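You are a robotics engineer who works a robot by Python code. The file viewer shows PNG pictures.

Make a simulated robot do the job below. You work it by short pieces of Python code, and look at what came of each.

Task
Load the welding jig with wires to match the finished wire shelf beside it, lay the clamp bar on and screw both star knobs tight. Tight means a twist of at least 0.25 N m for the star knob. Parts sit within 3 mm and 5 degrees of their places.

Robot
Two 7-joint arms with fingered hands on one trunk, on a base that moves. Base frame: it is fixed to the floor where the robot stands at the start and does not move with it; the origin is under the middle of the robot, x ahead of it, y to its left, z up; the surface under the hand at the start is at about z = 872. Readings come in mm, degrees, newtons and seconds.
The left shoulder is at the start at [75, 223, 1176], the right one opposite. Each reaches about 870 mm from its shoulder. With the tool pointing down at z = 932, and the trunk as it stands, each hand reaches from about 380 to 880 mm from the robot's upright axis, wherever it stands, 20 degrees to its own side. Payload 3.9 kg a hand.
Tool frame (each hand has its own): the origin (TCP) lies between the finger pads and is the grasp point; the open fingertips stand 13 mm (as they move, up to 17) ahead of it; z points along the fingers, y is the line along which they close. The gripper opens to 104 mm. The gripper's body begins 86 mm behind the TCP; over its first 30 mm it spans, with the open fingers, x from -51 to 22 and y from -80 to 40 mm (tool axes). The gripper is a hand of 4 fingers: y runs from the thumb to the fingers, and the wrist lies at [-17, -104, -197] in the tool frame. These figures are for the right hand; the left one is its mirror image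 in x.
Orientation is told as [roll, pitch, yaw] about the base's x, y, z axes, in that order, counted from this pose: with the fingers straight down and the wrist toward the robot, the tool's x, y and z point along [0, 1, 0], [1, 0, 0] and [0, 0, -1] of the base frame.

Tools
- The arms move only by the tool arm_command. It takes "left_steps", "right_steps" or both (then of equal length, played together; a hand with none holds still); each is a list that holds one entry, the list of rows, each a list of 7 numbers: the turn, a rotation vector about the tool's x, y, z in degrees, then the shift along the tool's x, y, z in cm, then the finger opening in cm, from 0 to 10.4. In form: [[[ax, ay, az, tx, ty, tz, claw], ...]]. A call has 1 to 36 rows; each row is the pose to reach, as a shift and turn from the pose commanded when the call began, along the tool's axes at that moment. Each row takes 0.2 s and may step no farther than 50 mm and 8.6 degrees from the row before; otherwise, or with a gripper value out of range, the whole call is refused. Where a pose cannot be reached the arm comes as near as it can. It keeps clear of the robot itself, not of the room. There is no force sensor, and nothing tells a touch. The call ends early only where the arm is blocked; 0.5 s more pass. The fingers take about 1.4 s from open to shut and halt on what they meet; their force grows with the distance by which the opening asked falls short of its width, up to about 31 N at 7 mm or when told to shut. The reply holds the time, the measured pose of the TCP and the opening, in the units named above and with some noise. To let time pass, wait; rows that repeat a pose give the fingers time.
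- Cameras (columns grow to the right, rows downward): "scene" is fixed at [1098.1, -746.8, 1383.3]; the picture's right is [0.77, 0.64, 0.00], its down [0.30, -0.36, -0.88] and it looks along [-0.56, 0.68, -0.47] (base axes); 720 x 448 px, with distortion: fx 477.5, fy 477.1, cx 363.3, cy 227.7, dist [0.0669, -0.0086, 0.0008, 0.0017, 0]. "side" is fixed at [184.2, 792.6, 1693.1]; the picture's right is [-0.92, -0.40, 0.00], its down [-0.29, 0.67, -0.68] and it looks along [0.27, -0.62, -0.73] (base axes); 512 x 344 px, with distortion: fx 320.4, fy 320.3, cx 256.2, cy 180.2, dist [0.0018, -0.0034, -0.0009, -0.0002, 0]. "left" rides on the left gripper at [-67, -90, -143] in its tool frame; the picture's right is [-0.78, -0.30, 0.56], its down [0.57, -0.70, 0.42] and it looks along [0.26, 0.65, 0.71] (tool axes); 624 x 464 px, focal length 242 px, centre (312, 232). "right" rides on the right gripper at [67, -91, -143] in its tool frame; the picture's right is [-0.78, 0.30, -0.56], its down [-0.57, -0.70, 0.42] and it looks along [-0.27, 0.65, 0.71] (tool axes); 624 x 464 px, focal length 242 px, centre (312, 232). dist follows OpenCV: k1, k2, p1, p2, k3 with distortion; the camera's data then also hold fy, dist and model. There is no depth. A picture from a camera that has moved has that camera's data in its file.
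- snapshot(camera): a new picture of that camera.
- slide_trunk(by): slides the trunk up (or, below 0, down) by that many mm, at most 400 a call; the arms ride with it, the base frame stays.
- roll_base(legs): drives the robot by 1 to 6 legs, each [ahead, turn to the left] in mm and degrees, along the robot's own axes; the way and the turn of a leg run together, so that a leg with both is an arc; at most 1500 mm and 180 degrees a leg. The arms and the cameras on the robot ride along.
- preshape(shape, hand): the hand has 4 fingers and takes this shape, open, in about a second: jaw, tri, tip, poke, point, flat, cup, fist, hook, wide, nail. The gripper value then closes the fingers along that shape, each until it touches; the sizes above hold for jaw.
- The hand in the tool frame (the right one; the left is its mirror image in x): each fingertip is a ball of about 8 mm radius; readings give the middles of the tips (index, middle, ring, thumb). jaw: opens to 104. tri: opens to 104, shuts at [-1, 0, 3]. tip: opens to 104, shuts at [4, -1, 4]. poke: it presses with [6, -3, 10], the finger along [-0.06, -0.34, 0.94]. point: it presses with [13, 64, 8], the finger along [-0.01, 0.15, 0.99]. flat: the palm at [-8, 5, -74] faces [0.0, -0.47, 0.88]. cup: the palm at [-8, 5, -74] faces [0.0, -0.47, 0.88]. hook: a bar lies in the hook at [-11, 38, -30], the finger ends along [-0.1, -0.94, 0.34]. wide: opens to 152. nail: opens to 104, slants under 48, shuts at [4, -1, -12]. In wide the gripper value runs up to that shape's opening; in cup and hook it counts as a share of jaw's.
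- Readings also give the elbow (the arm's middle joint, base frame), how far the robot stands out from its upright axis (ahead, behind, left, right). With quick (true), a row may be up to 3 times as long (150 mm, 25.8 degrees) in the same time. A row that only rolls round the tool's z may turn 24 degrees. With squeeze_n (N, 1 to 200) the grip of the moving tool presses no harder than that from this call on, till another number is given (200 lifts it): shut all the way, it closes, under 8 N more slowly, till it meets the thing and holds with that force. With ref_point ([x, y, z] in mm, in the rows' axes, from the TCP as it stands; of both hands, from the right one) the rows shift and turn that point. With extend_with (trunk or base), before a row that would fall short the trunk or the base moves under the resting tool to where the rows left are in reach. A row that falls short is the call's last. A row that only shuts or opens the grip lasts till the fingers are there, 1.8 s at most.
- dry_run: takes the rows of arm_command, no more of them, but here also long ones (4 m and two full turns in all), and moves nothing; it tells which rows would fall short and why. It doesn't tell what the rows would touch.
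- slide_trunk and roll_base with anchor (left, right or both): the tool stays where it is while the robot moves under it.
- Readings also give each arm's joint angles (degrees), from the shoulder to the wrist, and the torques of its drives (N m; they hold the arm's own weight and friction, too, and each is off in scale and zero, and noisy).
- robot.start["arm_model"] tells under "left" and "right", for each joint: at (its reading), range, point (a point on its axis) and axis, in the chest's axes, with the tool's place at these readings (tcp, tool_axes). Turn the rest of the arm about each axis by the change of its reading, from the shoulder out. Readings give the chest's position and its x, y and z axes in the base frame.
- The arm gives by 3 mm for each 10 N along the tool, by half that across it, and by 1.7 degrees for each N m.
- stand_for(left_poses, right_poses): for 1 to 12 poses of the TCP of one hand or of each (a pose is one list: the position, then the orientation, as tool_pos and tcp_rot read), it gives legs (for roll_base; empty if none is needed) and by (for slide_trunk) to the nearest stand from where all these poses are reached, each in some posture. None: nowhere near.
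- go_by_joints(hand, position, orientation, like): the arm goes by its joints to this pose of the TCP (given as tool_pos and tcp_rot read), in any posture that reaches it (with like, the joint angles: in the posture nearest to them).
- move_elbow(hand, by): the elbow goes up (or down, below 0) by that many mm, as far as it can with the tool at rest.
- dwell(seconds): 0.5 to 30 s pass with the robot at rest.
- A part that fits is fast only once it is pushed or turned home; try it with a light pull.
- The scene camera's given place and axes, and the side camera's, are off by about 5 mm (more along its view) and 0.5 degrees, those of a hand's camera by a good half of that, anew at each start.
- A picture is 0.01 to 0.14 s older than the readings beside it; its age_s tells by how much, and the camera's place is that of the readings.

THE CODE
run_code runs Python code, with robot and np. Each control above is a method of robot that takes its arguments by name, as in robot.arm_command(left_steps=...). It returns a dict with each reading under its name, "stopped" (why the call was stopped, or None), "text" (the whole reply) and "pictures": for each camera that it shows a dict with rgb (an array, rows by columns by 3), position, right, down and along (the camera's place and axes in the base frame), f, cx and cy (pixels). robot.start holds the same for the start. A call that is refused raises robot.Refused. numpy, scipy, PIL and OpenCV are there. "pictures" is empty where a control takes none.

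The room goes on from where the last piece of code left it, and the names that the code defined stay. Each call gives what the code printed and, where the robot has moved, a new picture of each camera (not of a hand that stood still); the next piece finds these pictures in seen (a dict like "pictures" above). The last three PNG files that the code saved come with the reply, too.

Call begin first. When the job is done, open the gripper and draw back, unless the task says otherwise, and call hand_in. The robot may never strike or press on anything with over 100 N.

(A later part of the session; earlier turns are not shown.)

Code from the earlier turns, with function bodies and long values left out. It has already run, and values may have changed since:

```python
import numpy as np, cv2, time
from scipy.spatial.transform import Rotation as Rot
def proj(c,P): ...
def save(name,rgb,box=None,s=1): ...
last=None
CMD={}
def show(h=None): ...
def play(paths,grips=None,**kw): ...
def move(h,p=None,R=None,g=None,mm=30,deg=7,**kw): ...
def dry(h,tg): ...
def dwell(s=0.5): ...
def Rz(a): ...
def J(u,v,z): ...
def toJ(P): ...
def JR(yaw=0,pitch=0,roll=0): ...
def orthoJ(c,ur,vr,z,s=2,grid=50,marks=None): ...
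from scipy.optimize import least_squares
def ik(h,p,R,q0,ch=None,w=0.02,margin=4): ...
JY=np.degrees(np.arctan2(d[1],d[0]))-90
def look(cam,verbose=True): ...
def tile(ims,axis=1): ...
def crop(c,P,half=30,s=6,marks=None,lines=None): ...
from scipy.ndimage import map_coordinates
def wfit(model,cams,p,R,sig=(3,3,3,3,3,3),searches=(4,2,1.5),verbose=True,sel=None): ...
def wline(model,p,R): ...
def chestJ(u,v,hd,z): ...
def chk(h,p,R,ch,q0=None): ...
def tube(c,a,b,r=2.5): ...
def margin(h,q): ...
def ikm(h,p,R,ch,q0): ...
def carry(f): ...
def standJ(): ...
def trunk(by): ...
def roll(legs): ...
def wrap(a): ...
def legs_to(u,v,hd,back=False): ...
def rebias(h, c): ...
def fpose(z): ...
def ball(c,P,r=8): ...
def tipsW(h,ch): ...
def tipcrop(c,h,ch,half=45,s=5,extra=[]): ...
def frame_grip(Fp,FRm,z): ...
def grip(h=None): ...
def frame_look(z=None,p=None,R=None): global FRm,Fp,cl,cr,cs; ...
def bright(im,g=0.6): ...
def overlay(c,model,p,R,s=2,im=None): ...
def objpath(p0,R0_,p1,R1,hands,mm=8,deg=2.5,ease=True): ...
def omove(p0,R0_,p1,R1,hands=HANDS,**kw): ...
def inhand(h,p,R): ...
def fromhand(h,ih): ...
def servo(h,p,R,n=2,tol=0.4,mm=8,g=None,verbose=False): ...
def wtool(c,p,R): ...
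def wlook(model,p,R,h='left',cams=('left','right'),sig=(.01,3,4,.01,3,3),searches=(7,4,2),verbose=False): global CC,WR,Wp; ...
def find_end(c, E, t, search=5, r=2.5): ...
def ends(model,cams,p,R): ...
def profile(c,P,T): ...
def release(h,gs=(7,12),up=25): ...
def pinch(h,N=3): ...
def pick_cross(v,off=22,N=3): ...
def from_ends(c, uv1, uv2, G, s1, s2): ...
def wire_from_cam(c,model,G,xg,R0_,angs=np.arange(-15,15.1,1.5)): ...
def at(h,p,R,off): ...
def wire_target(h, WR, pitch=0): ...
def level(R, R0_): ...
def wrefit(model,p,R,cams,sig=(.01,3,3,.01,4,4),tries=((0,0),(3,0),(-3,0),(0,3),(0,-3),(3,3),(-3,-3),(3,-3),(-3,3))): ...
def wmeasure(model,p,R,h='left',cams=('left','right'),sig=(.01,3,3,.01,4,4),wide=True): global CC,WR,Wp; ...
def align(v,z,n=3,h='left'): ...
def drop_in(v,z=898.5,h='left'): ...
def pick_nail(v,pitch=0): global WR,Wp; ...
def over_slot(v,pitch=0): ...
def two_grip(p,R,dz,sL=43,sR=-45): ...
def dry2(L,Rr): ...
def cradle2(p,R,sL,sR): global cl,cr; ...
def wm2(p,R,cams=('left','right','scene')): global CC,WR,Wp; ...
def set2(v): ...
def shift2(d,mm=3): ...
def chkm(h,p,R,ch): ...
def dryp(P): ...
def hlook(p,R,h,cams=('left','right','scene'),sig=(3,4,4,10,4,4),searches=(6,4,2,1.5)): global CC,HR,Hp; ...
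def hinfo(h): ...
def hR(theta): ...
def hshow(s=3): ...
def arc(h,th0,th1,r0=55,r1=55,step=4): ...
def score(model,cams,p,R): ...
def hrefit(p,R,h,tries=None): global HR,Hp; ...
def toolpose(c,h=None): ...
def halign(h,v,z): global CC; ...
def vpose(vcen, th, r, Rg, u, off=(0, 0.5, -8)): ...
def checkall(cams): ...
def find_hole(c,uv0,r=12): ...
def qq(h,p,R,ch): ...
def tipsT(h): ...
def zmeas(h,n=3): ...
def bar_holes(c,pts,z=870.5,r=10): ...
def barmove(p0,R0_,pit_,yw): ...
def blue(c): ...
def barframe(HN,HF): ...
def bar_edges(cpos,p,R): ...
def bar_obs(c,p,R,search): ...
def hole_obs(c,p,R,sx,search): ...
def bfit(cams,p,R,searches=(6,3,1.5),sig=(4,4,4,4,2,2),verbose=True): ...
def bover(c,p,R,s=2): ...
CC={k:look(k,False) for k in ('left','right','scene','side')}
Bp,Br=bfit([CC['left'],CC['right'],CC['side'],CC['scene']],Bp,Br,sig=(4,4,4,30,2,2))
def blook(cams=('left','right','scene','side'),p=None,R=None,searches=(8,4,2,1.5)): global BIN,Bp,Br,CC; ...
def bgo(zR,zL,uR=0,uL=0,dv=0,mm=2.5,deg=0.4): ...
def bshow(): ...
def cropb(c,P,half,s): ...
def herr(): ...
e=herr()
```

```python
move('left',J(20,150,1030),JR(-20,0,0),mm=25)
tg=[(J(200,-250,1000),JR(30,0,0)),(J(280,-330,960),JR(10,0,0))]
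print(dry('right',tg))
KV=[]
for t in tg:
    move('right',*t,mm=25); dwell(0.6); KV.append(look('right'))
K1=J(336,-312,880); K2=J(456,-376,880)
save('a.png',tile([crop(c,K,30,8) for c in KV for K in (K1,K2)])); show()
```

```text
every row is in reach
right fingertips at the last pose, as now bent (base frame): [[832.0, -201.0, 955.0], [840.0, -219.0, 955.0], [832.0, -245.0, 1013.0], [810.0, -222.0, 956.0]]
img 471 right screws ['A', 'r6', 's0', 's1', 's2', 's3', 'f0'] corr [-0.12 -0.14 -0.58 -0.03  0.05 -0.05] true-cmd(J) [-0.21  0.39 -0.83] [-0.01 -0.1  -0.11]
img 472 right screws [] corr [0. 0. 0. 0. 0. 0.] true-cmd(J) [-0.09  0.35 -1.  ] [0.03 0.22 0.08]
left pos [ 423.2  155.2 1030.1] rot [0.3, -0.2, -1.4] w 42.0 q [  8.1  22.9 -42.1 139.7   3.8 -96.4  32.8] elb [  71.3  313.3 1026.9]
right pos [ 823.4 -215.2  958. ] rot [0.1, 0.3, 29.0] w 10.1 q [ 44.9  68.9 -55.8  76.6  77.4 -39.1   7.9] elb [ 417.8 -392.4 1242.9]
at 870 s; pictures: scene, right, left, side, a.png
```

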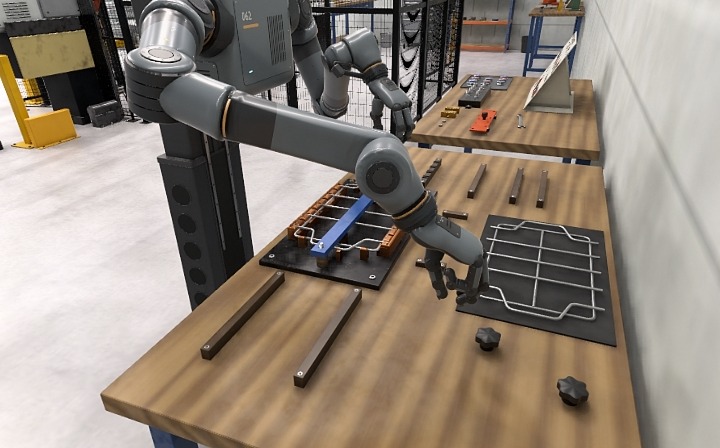

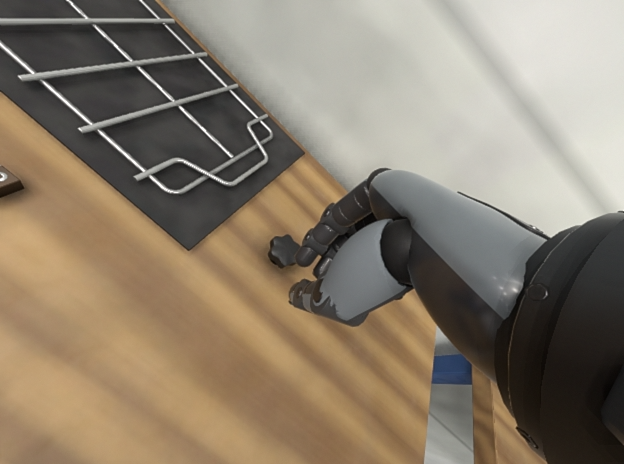

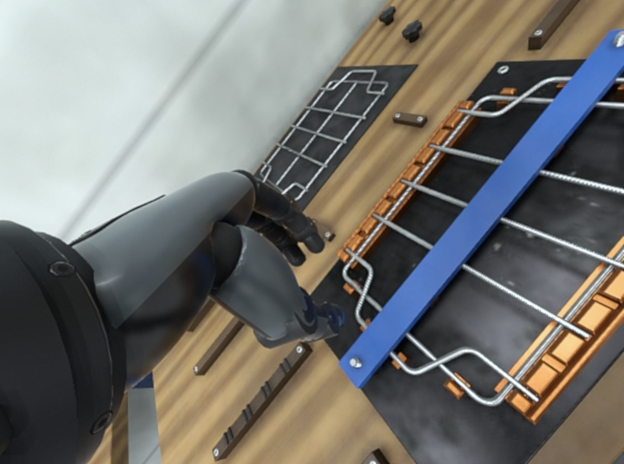

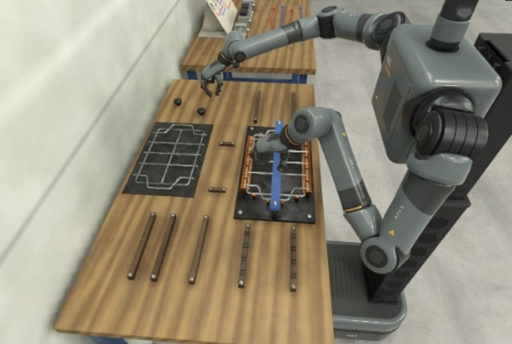

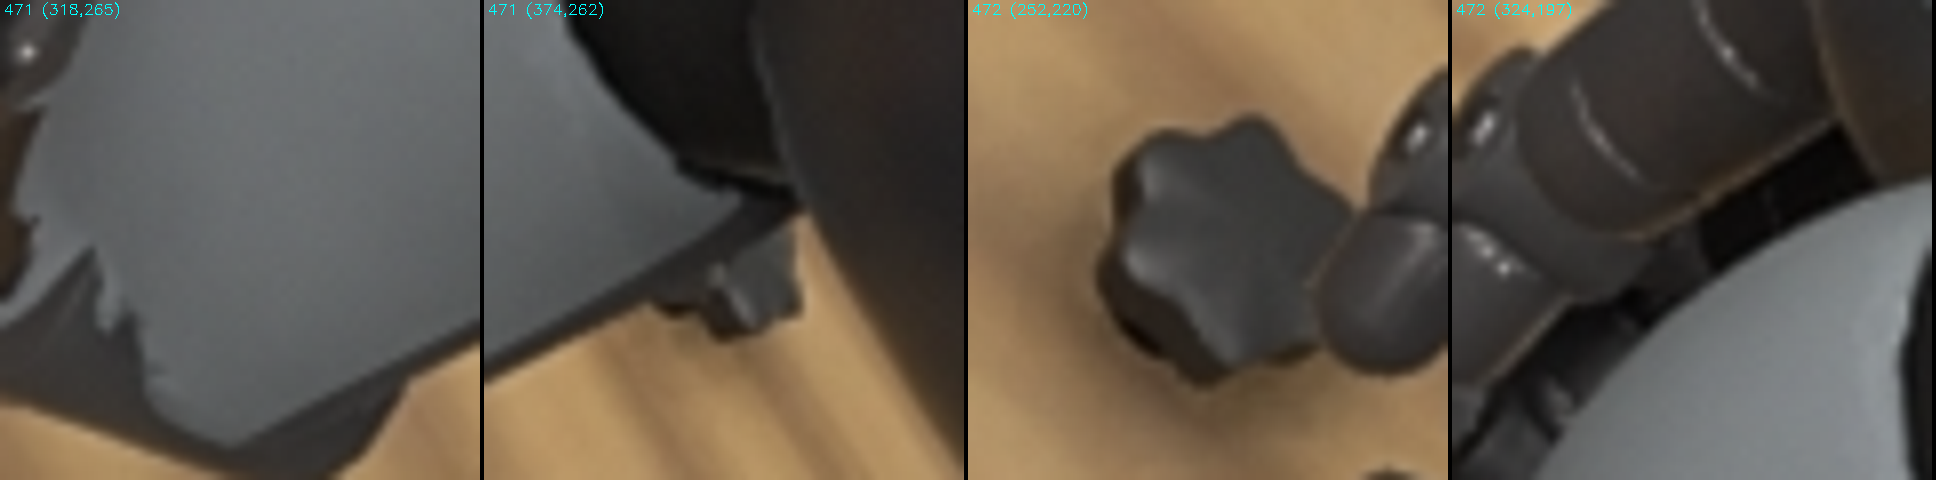

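```python
def yawrange(h,p,ch,m=8):
    sg=1 if h=='right' else -1; out=[]
    q00,e,el=ik(h,p,JR(sg*40,0,0),np.array([20,35,-25,110,40,-85,0.]),ch,margin=m)
    if e>0.5: return None
    zmin=el[2]
    for dr in (-1,1):
        q=q00.copy(); y=sg*40
        while abs(y-sg*40)<200:
            q2,e,el=ik(h,p,JR(y+dr*15,0,0),q,ch,margin=m)
            if e>0.5 or np.abs(q2-q).max()>35: break
            q=q2; y+=dr*15; zmin=min(zmin,el[2])
        out.append(y)
    return out,round(zmin)
t0=time.time()
for (u,v,hd) in [(-400,100,0),(-400,0,0),(-450,0,0),(-500,0,0),(-400,-100,0),(-350,0,0),(-330,-60,15),(-300,-100,0)]:
    c_=chestJ(u,v,hd,1294)
    print((u,v,hd),'R@-v',yawrange('right',J(0,-205,930),c_),'L@+v',yawrange('left',J(0,205,930),c_),'K2',chkm('right',J(456,-376,878),JR(10,0,0),c_),'K1',chkm('right',J(336,-312,878),JR(10,0,0),c_))
print(time.time()-t0)
```

```text
(-400, 100, 0) R@-v ([-95, 220], 1013) L@+v ([-250, 65], 1014) K2 r m-99 elbz1206 K1 r m20 elbz1166
(-400, 0, 0) R@-v ([40, 250], 1009) L@+v ([-250, -40], 1009) K2 r m-73 elbz1204 K1 r m20 elbz1124
(-450, 0, 0) R@-v ([-80, 235], 1004) L@+v ([-235, 80], 1004) K2 r m-113 elbz1206 K1 r m-8 elbz1201
(-500, 0, 0) R@-v ([-80, 220], 1006) L@+v ([-220, 80], 1006) K2 r m-153 elbz1208 K1 r m-46 elbz1203
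(-400, -100, 0) R@-v ([-65, 250], 1014) L@+v ([-220, 95], 1013) K2 r m-58 elbz1204 K1 r m20 elbz1107
(-350, 0, 0) R@-v None L@+v None K2 r m-35 elbz1203 K1 r m20 elbz1086
(-330, -60, 15) R@-v None L@+v ([-235, -40], 1009) K2 r m20 elbz1134 K1 r m20 elbz1048
(-300, -100, 0) R@-v None L@+v None K2 r m20 elbz1136 K1 r m20 elbz1045
15.002588987350464
at 870 s; pictures: none, as the robot has not moved
```

```python
tg=[(J(300,-370,950),JR(0,0,0)),(J(345,-345,975),JR(10,0,0)),(J(290,-370,900),JR(0,-20,0))]
print(dry('right',tg))
KV=[]
for t in (tg[0],(J(330,-330,990),JR(15,0,0))):
    move('right',*t,mm=20); dwell(0.6); KV.append(look('right'))
cs=look('scene',False); cl=look('left',False)
save('a.png',tile([crop(c,K1,30,8) for c in KV+[cs,cl]]))
for c in KV+[cs]: print(toJ(c['position']))
ims=[np.vstack([orthoJ(c,(295,375),(-352,-272),z,5,10) for z in (882,888)]) for c in KV+[cs]]
save('b.png',tile(ims)); show()
```

```text
every row is in reach
right fingertips at the last pose, as now bent (base frame): [[857.0, -238.0, 900.0], [862.0, -256.0, 900.0], [832.0, -286.0, 947.0], [833.0, -254.0, 891.0]]
img 473 right screws [] corr [0. 0. 0. 0. 0. 0.] true-cmd(J) [ 0.46  0.67 -0.45] [ 0.14 -0.14  0.08]
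img 474 right screws [] corr [0. 0. 0. 0. 0. 0.] true-cmd(J) [-0.11  1.85 -3.6 ] [ 0.    0.   -0.13]
[ 206.84 -305.17 1091.86]
[ 223.24 -289.59 1128.78]
[ 371.87 -929.51 1385.44]
left pos [ 423.4  155.3 1030.1] rot [0.3, -0.2, -1.4] w 42.0 q [  8.1  22.9 -42.1 139.7   3.8 -96.4  32.8] elb [  71.3  313.3 1026.9]
right pos [ 870.4 -197.9  986.4] rot [0.0, 0.0, 33.7] w 10.1 q [ 54.4  58.5 -52.8  57.3  85.9 -46.6 -11.1] elb [ 447.4 -336.3 1234.2]
at 874 s; pictures: scene, right, side, a.png, b.png
```

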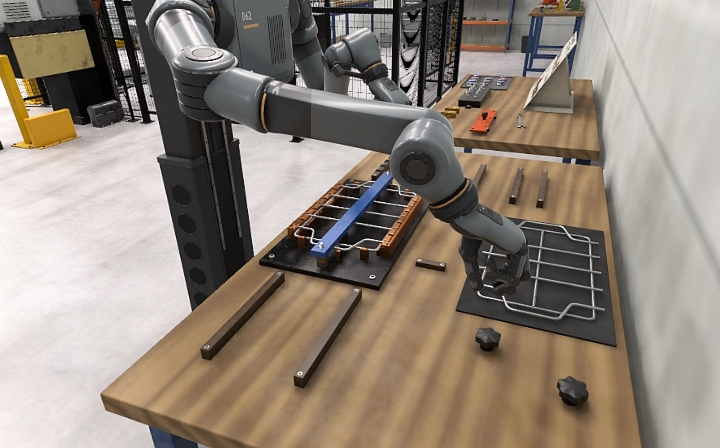

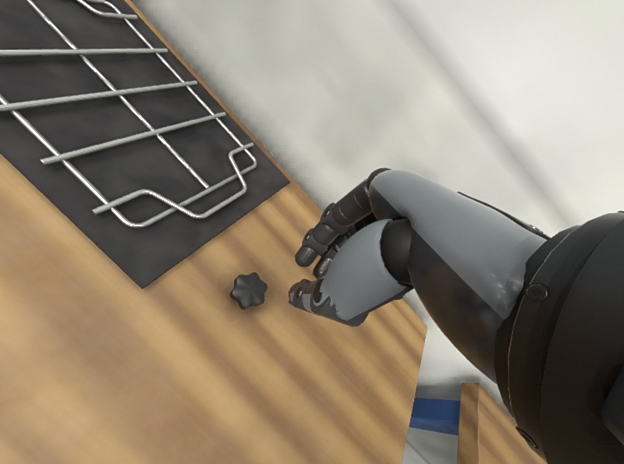

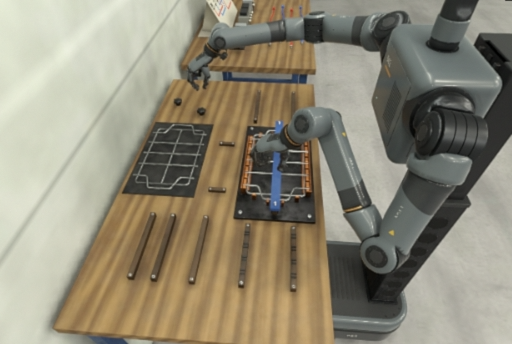

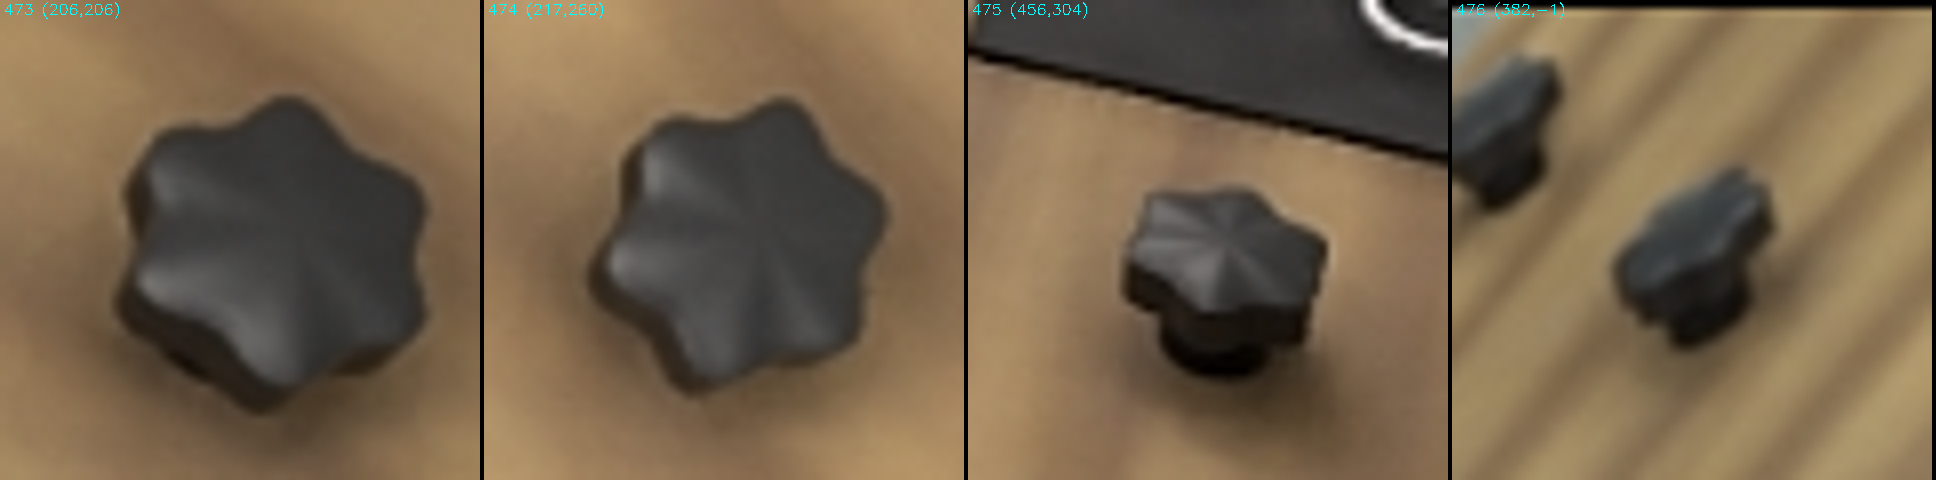

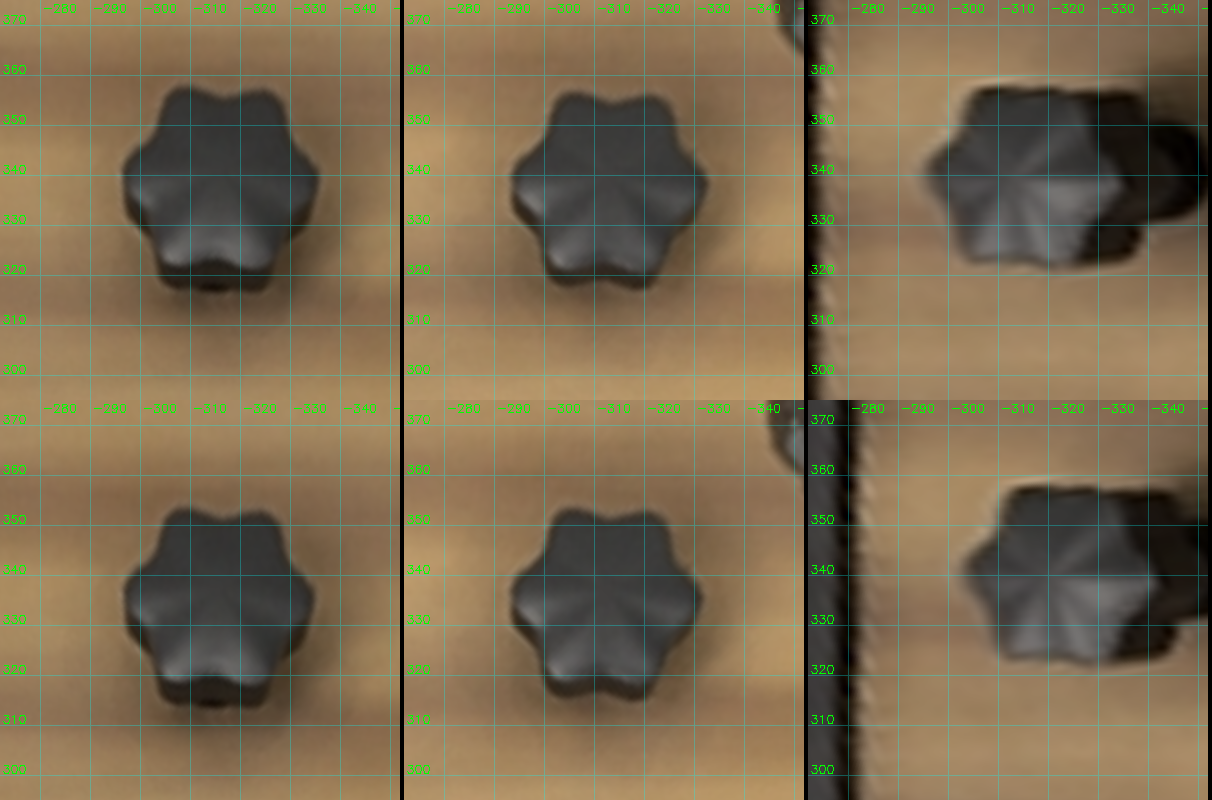

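```python
from scipy.ndimage import distance_transform_edt, gaussian_filter
KD=np.array([17.9,1.8,12.0,22.0,10.5])   # mean radius, lobe amplitude, star bottom, star top, hub radius
PH=np.linspace(0,2*np.pi,72,endpoint=False); PH2=np.linspace(0,2*np.pi,36,endpoint=False)
def kpts(K=None):
    K=KD if K is None else K
    r=K[0]+K[1]*np.cos(6*PH); st=lambda z:np.c_[r*np.cos(PH),r*np.sin(PH),z+0*PH]; hb=lambda z:np.c_[K[4]*np.cos(PH2),K[4]*np.sin(PH2),z+0*PH2]
    return [st(K[3]),st(K[2]),st((K[2]+K[3])/2),hb(0),hb(K[2]),hb(K[2]/3),hb(2*K[2]/3)]
def ksil(c,p,R,K=None):
    G_=kpts(K); U=[proj(c,p+g@R.T) for g in G_]; al=np.vstack(U); o=al.min(0)-6; S=8; sz=((al.max(0)+6-o)*S).astype(int)
    m=np.zeros((sz[1],sz[0]),np.uint8); q=[np.round((u-o)*S*16).astype(np.int32) for u in U]
    for a,b in ((0,1),(3,4)):
        cv2.fillPoly(m,[q[a]],1,shift=4); cv2.fillPoly(m,[q[b]],1,shift=4); n=len(q[a])
        for i in range(n): cv2.fillConvexPoly(m,np.array([q[a][i],q[a][(i+1)%n],q[b][(i+1)%n],q[b][i]]),1,shift=4)
    sd=gaussian_filter(distance_transform_edt(1-m)-distance_transform_edt(m),3)/S; gy,gx=np.gradient(sd)
    xy=((al-o)*S)[:,::-1].T; dd=map_coordinates(sd,xy,order=1); N=np.c_[map_coordinates(gx,xy,order=1),map_coordinates(gy,xy,order=1)]; N/=np.linalg.norm(N,axis=1)[:,None]+1e-9
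    k=np.where(dd>-0.33)[0]; return k,al[k],N[k]
def kobs(c,p,R,search,K=None):
    k,uv,N=ksil(c,p,R,K); im=c['rgb'].astype(float); ch=np.abs(im[...,0]-im[...,2])*0.8+0.35*im.max(2); Hh,Ww=ch.shape; s=np.arange(-search-2,search+2.01,0.25); out=[]
    for i,u_,n_ in zip(k,uv,N):
        pts=u_+s[:,None]*n_
        if pts.min()<1 or pts[:,0].max()>Ww-2 or pts[:,1].max()>Hh-2: continue
        pr=map_coordinates(ch,pts[:,::-1].T,order=1); g=np.gradient(gaussian_filter(pr,2)); j=8+np.argmax(g[8:-8])
        if j in (8,len(s)-9) or pr[j+8]-pr[j-8]<22 or pr[j-8]>55 or pr[j+8]<55: continue
        f=0.5*(g[j-1]-g[j+1])/(g[j-1]-2*g[j]+g[j+1]-1e-9); out.append((i,u_+(s[j]+0.25*f)*n_,n_))
    return out
def kfit(cams,p,R,searches=(5,3,1.5),sig=(3,3,3,3,3,10),shape=False,verbose=True):
    global KD
    p0,R0_=p.copy(),R.copy(); K0=KD.copy(); x=np.zeros(11 if shape else 6); sg=np.array(list(sig)+([1,1,2,2,1] if shape else []),float)
    def pose(x):
        Q=Rot.from_rotvec(np.radians(x[3:6])).as_matrix()@R0_; return p0+x[:3]+(R0_-Q)@np.array([0,0,17.]),Q,(K0+x[6:] if shape else K0)
    for s in searches:
        p,R,K=pose(x); OB=[(c,kobs(c,p,R,s,K)) for c in cams]; OB=[(c,[np.array(a) for a in zip(*ob)]) for c,ob in OB if ob]
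        def parts(x):
            p,R,K=pose(x); A=np.vstack(kpts(K)); return [((proj(c,p+A[i]@R.T)-U)*N).sum(1) for c,(i,U,N) in OB]
        x=least_squares(lambda x:np.concatenate([e/0.8 for e in parts(x)]+[x/sg]),x,loss='soft_l1',f_scale=0.5).x
    p,R,K=pose(x)
    if shape: KD=K
    if verbose: print('knob base',toJ(p),'tilt',np.round(np.degrees(R[:,2]@Rz(JY))[:2],1),'phase %.1f'%kphase(R),[(len(e),round(float(np.median(e)),2),round(float(np.median(np.abs(e))),2)) for e in parts(x)],K if shape else '')
    return p,R
def kphase(R): return (np.degrees(np.arctan2(R[1,0],R[0,0]))-JY)%60
def kcrop(c,p,R,half=34,extra=None):
    uv=proj(c,p+11*R[:,2]); half=int(half*c['f']/242*200/np.linalg.norm(p-c['position'])); x0=int(round(uv[0]-half)); y0=int(round(uv[1]-half))
    im=np.pad(c['rgb'],((300,300),(300,300),(0,0)))[y0+300:y0+300+2*half,x0+300:x0+300+2*half]; s=460/(2*half); im=cv2.resize(im,(460,460),interpolation=cv2.INTER_CUBIC)
    im=(255*(im/255.)**0.7).astype(np.uint8); k,U,N=ksil(c,p,R)
    for pts,col in [(U,(255,0,0))]+([(proj(c,extra),(0,255,0))] if extra is not None else []):
        for q in pts: cv2.circle(im,(int(round((q[0]-x0+.5)*s-.5)),int(round((q[1]-y0+.5)*s-.5))),1,col,-1)
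    return im
cams=[KV[0],cs,cl]
Kp,KR=kfit(cams,J(339.5,-315,860),Rz(JY+28),sig=(3,3,0.5,0.1,0.1,10),shape=True)
Kp,KR=kfit([cs,cl],Kp,KR,sig=(3,3,0.5,0.1,0.1,10),shape=False)
save('a.png',tile([kcrop(c,Kp,KR) for c in KV+[cs,cl]]))
K2p,K2R=kfit([cs],J(458,-378,860),Rz(JY+0),sig=(5,5,0.1,0.1,0.1,30),searches=(8,5,3,1.5)); save('b.png',tile([kcrop(c,K2p,K2R) for c in [cs,cl]]))
```

```text
knob base [ 339.56 -315.82  859.02] tilt [ 0. -0.] phase 27.1 [(72, -0.05, 0.17), (75, -0.15, 0.17), (97, 0.16, 0.25)] [17.91  1.74 13.69 23.04 10.72]
knob base [ 339.37 -315.05  858.95] tilt [ 0. -0.] phase 26.8 [(75, -0.12, 0.13), (96, 0.15, 0.16)] 
knob base [ 459.76 -381.28  860.  ] tilt [ 0. -0.] phase 41.7 [(69, -0.08, 0.1)]
at 874 s; pictures: a.png, b.png
```

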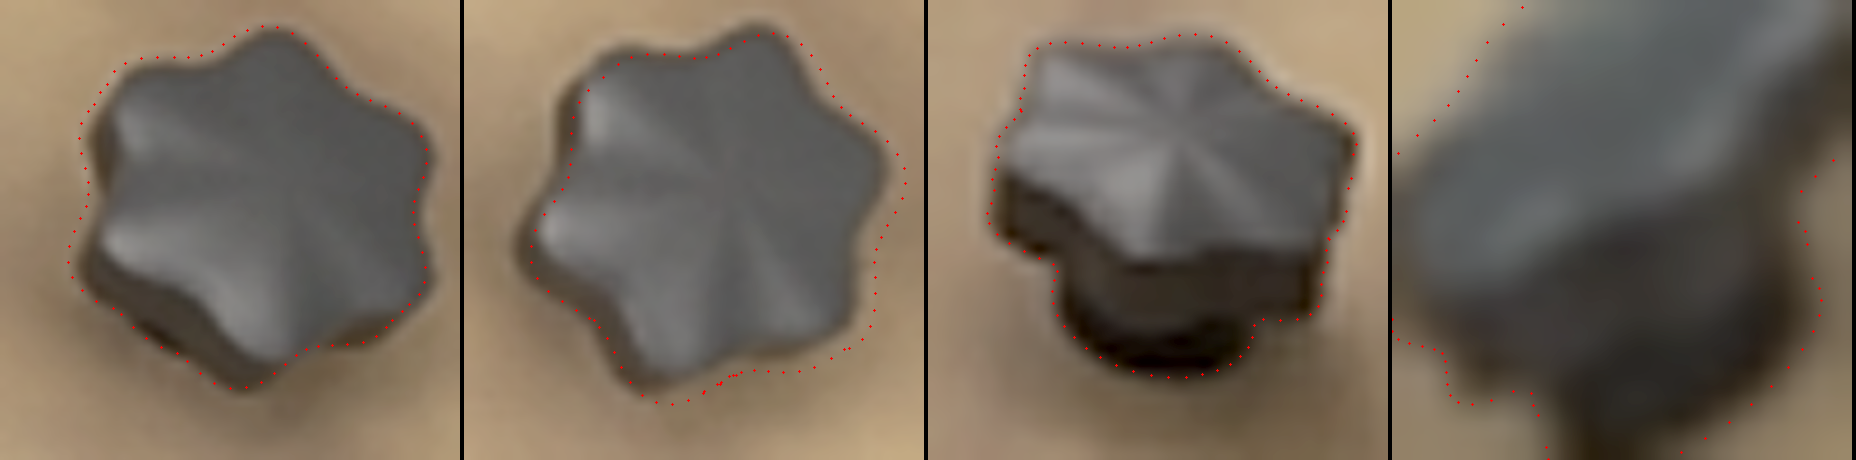

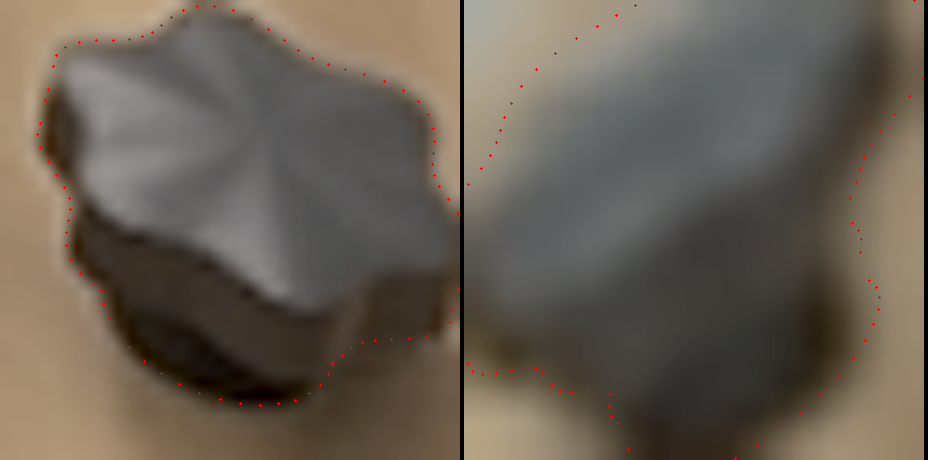

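```python
K1p,K1R=Kp.copy(),KR.copy()
RK=JR(-3,0,0)
def ktcp(pc,Rg,zc): # TCP for a knob whose star centre is at height zc
    return np.array([pc[0],pc[1],zc])-Rg@np.array([-1.0,-0.9,3.0])
T=ktcp(K1p,RK,877.3)
print(dry('right',[(T+[0,0,50],RK),(T,RK)]))
move('right',T+[0,0,45],RK,mm=15,g=58); dwell(0.6)
c=look('right'); cs=look('scene',False)
p_,R_=kfit([c],K1p,K1R,sig=(3,3,0.3,0.1,0.1,5)); tp,tR=c['true']; print('in tool',tR.T@(p_+[0,0,18.3]-tp), toJ(tp),toJ(T))
save('a.png',tile([kcrop(c,p_,R_),kcrop(cs,K1p,K1R)])); grip()
```

```text
every row is in reach
right fingertips at the last pose, as now bent (base frame): [[887.0, -169.0, 875.0], [891.0, -188.0, 875.0], [877.0, -212.0, 933.0], [861.0, -185.0, 876.0]]
img 477 right screws [] corr [0. 0. 0. 0. 0. 0.] true-cmd(J) [-0.06 -0.6  -1.  ] [ 0.07 -0.07 -0.27]
knob base [ 339.78 -314.89  859.07] tilt [-0. -0.] phase 27.2 [(73, -0.1, 0.14)] 
in tool [-0.27 -0.53 46.92] [ 340.27 -314.7   924.3 ] [ 340.33 -314.1   880.3 ]
left w 42.0 [[-9.0, 28.2, 4.4], [11.6, 27.8, 3.8], [0.2, -30.7, 2.6]]
right w 59.2 [[9.9, 35.9, 3.9], [-11.3, 37.4, 3.4], [-0.3, -37.6, 3.2]]
at 876 s; pictures: scene, right, side, a.png
```

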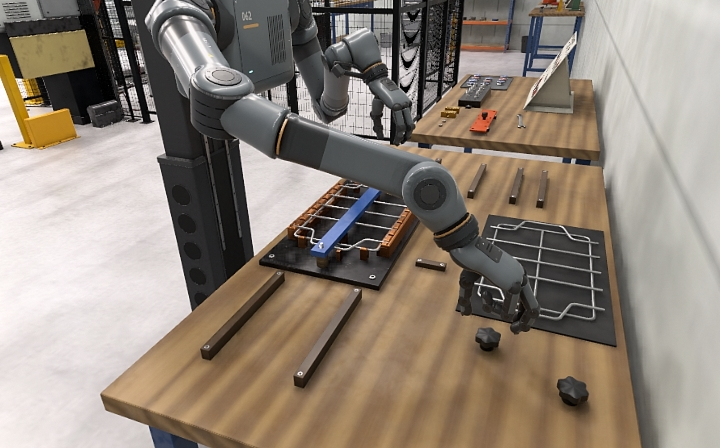

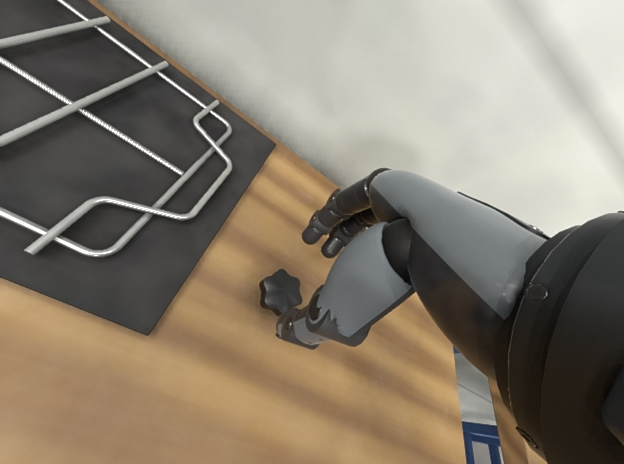

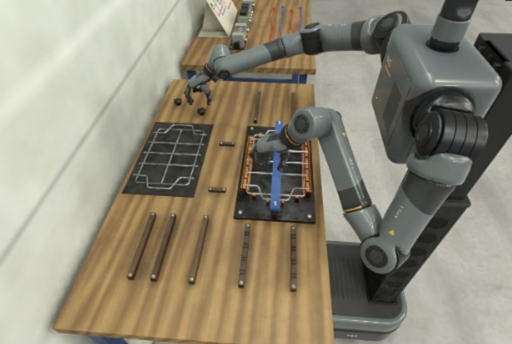

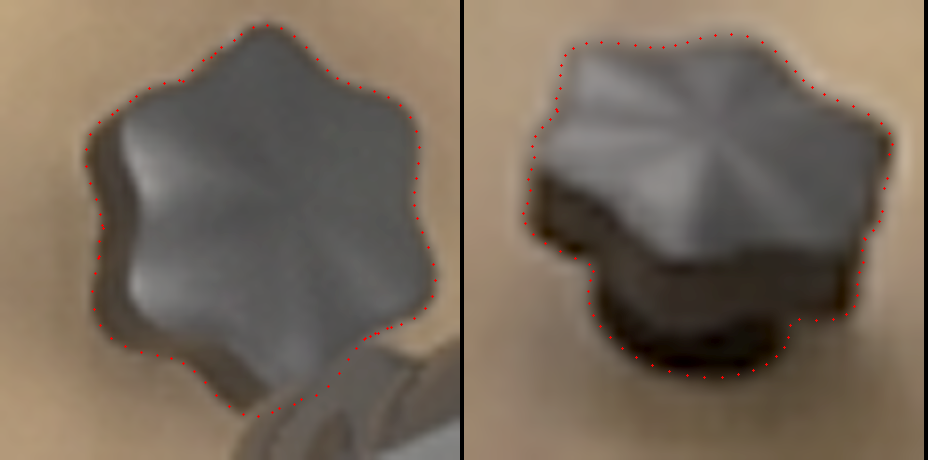

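```python
T2=T+Rz(JY)@np.array([0,0.7,0.5])
move('right',T2,RK,mm=6,g=52); dwell(0.5)
play({'right':[CMD['right']]*6},{'right':0},squeeze_n=10); dwell(0.5); grip()
c0=look('right',False); cs0=look('scene',False)
move('right',T2+[0,0,25],RK,mm=4); dwell(0.8); grip()
c=look('right',False); cs=look('scene',False); cl=look('left',False)
p_,R_=kfit([c0,cs0],K1p,K1R); tp,tR=c0['true']; print('in tool',tR.T@(p_+18.3*R_[:,2]-tp))
Kp,KR=kfit([c,cs],p_+c['true'][0]-tp,R_); tp,tR=c['true']; print('in tool',tR.T@(Kp+18.3*KR[:,2]-tp),tR.T@KR[:,2])
save('a.png',tile([kcrop(c0,p_,R_),kcrop(cs0,p_,R_,44),kcrop(c,Kp,KR),kcrop(cs,Kp,KR,44)]))
```

```text
left w 42.0 [[-9.0, 28.2, 4.4], [11.6, 27.8, 3.8], [0.2, -30.7, 2.6]]
right w 29.4 [[9.0, 21.8, 3.2], [-10.6, 22.3, 4.2], [-0.8, -26.0, 3.6]]
left w 42.0 [[-9.0, 28.2, 4.4], [11.6, 27.8, 3.8], [0.2, -30.7, 2.6]]
right w 29.3 [[9.0, 21.8, 3.2], [-10.6, 22.3, 4.2], [-0.8, -26.0, 3.6]]
knob base [ 336.42 -311.25  867.49] tilt [ 5.1 -1.6] phase 42.2 [(15, 0.06, 0.15), (13, -0.11, 0.43)] 
in tool [ 1.59 -2.49 -5.91]
knob base [ 340.1  -313.79  882.34] tilt [ 1.8 -0.4] phase 29.6 [(25, -0.07, 0.14), (29, -0.04, 0.08)] 
in tool [-1.85  0.11  3.07] [-0.    0.03 -1.  ]
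at 884 s; pictures: scene, right, side, a.png
```

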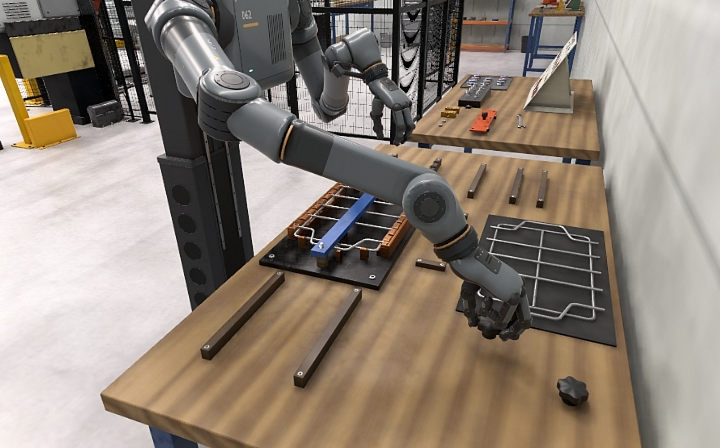

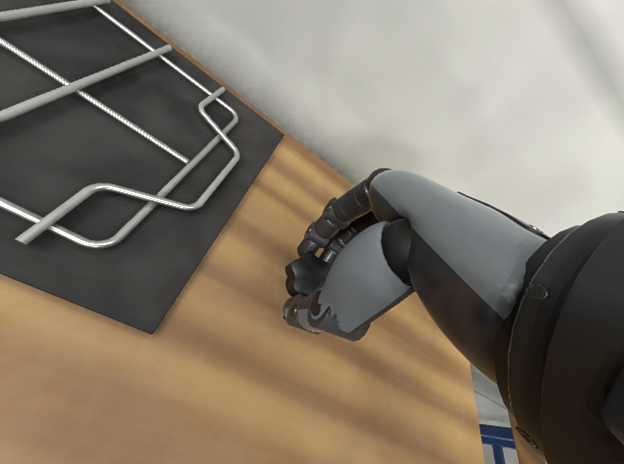

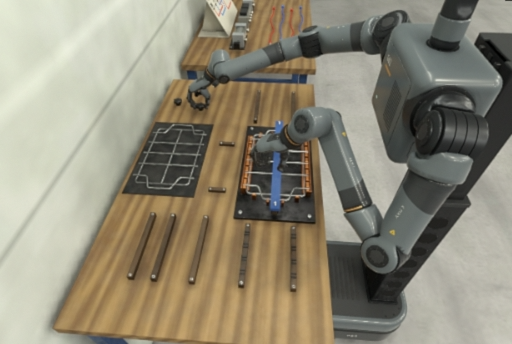

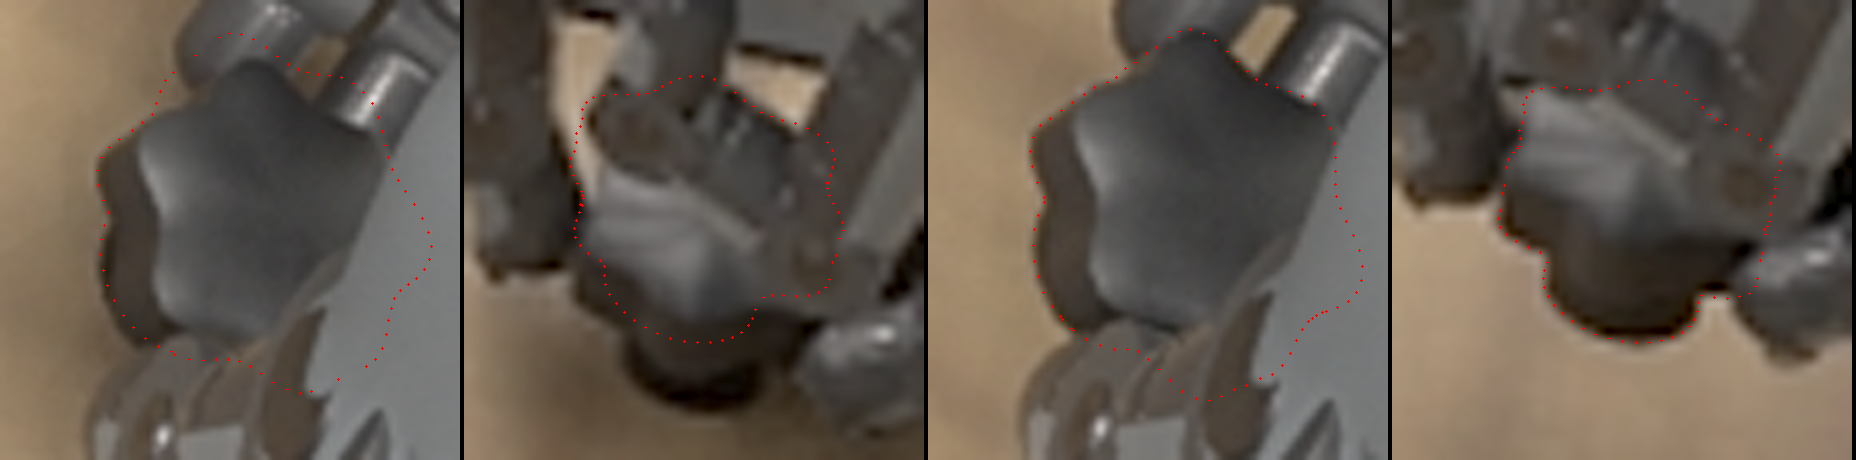

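```python
tp,tR=c['true']; KIN=(tR.T@(Kp-tp),tR.T@KR); print(KIN[0])
S1=J(0,-205,920)
def kpose(S,yaw,z,kin):  # tool pose that puts the knob's base on the stud axis at height z
    Rg=JR(yaw,0,0); return np.array([S[0],S[1],z])-Rg@kin[0],Rg
tg=[(J(300,-300,980),JR(5,0,0)),(J(150,-250,990),JR(60,0,0)),kpose(S1,120,965,KIN),kpose(S1,120,920,KIN)]+[kpose(S1,y,918,KIN) for y in (90,60,30,0,-30,-60)]
print(dry('right',tg))
OL=(J(30,-30,975),JR(-100,-30,0))
print(dry('left',[(J(20,100,1020),JR(-60,-10,0)),OL]))
for t in tg[:3]: move('right',*t,mm=22,deg=6)
move('left',J(20,100,1020),JR(-60,-10,0),mm=25,g=10); move('left',*OL,mm=20)
dwell(0.6); show()
print(last['text'][-600:])
```

```text
[-1.78 -0.5  21.36]
every row is in reach
right fingertips at the last pose, as now bent (base frame): [[542.0, -193.0, 934.0], [529.0, -208.0, 934.0], [496.0, -205.0, 1003.0], [500.0, -168.0, 935.0]]
every row is in reach
left fingertips at the last pose, as now bent (base frame): [[485.0, -39.0, 986.0], [505.0, -37.0, 986.0], [514.0, 25.0, 1019.0], [486.0, 12.0, 958.0]]
left pos [490.1 -11.4 974.3] rot [-0.1, -30.0, -81.0] w 10.1 q [ 24.6  20.2 -39.  105.5  83.3 -62.5 -52.4] elb [ 156.3  321.  1051.7]
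right pos [ 516.4 -188.2  986.8] rot [0.0, 0.2, 138.6] w 29.5 q [ 28.4  89.  -40.3 115.5 122.9 -77.2 -93.7] elb [ 349.7 -457.  1295.2]
188.2, 986.8]
right_tcp_rot: [0.0, 0.2, 138.6]
right_gripper_width: 29.5
right_shape: tri
right_fingertips: [[9.0, 21.8, 3.2], [-10.6, 22.3, 4.2], [-29.6, -3.6, -64.0], [0.3, -26.0, 2.5]]
right_joint angles: [28.4, 89.0, -40.3, 115.5, 122.9, -77.2, -93.7]
right_joint torques: [6.19, 6.34, 10.55, 0.3, 0.14, -0.12, 0.08]
right_elbow: [349.7, -457.0, 1295.2]
trunk travel left (down, up): [-747.0, 193.0]
robot x, y, heading: [45.0, -33.5, 19.0]
stands out: [529.0, 237.0, 365.0, 572.0]
chest position: [42.7, -29.6, 1294.2]
chest axes: [[0.9461, 0.3239, 0.0], [-0.3239, 0.9461, 0.0], [0.0, 0.0, 1.0]]
at 896 s; pictures: scene, right, left, side
```

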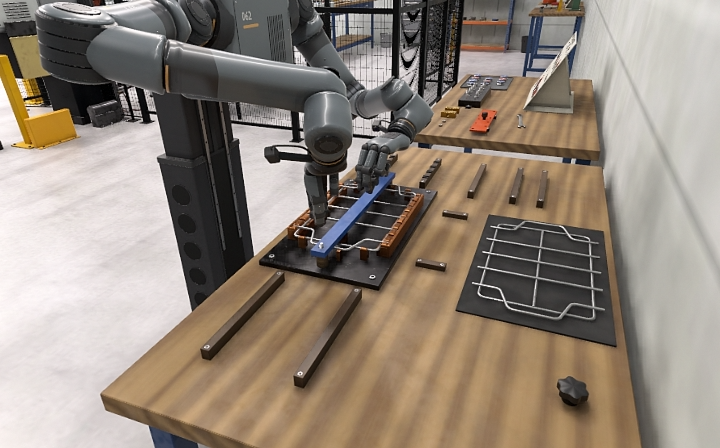

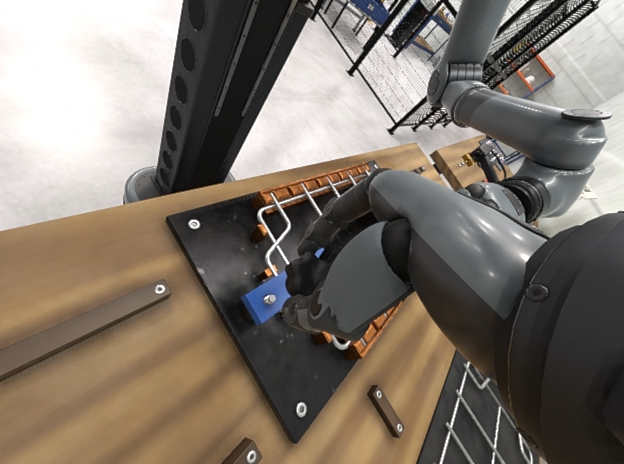

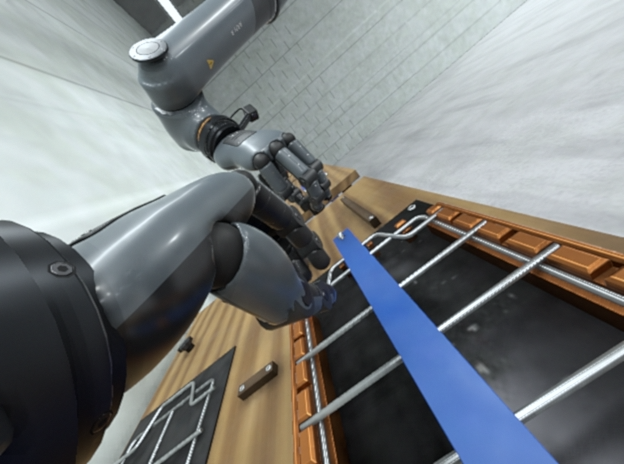

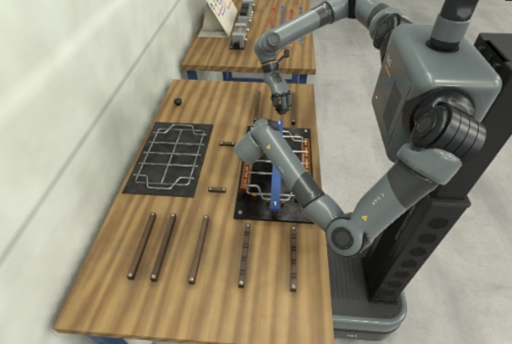

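```python
OL=(J(50,-60,970),JR(-100,-30,0)); move('left',*OL,mm=15)
move('right',*kpose(S1,30,945,KIN),mm=20,deg=7)
c=look('right'); rebias('right',c)
c=servo('right',*kpose(S1,30,927,KIN),n=2,mm=5)
def klook(h,S,p=None,R=None,cams=None,searches=(3,2,1.5),sig=(2,2,2,2,2,5),upd=True):
    global CC,Kp,KR,KIN
    CC={k:look(k,False) for k in (cams or ('right','left','scene'))}; tp,tR=CC[h]['true']
    if p is None: p,R=tp+tR@KIN[0],tR@KIN[1]
    Kp,KR=kfit(list(CC.values()),p,R,searches=searches,sig=sig); kin=(tR.T@(Kp-tp),tR.T@KR)
    print('  base in tool',kin[0],'axis',kin[1][:,2],'screws',[c.get('nob') for c in CC.values()],'tcp',toJ(tp))
    if upd: KIN=kin
    th=np.linspace(0,2*np.pi,16,endpoint=False); ex=np.vstack([S+np.c_[4*np.cos(th),4*np.sin(th),0*th+dz] for dz in (0,-9)])
    save('a.png',tile([kcrop(c,Kp,KR,42,ex) for c in CC.values()]))
def kcrop(c,p,R,half=34,extra=None):
    P=p+9*R[:,2]; uv=proj(c,P); half=max(12,int(np.linalg.norm(proj(c,P+half*0.85*c['right'])-uv))); x0=int(round(uv[0]-half)); y0=int(round(uv[1]-half))
    im=np.pad(c['rgb'],((300,300),(300,300),(0,0)))[y0+300:y0+300+2*half,x0+300:x0+300+2*half]; s=560/(2*half); im=cv2.resize(im,(560,560),interpolation=cv2.INTER_CUBIC)
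    im=(255*(im/255.)**0.7).astype(np.uint8); k,U,N=ksil(c,p,R)
    for pts,col in [(U,(255,0,0))]+([(proj(c,extra),(0,255,0))] if extra is not None else []):
        for q in pts: cv2.circle(im,(int(round((q[0]-x0+.5)*s-.5)),int(round((q[1]-y0+.5)*s-.5))),1,col,-1)
    return im
klook('right',S1,upd=False)
```

```text
img 484 right screws ['B', 'C', 'r4', 's2', 's3', 'f1'] corr [-1.2  -0.97  0.17  0.    0.01 -0.13] true-cmd(J) [-0.36  1.41 -1.39] [ 0.07  0.04 -0.33]
servo right err J [-0.03 -0.34  0.2 ] rot [ 0.15 -0.07  0.23] screws 7
knob base [  -0.13 -206.43  928.18] tilt [0.3 1.3] phase 2.5 [(13, -0.37, 0.45), (54, 0.06, 0.25), (26, -0.17, 0.21)] 
  base in tool [-2.69 -1.19 20.37] axis [ 0.02  0.02 -1.  ] screws [7, 4, None] tcp [  -0.48 -203.56  948.56]
at 902 s; pictures: scene, right, left, side, a.png
```

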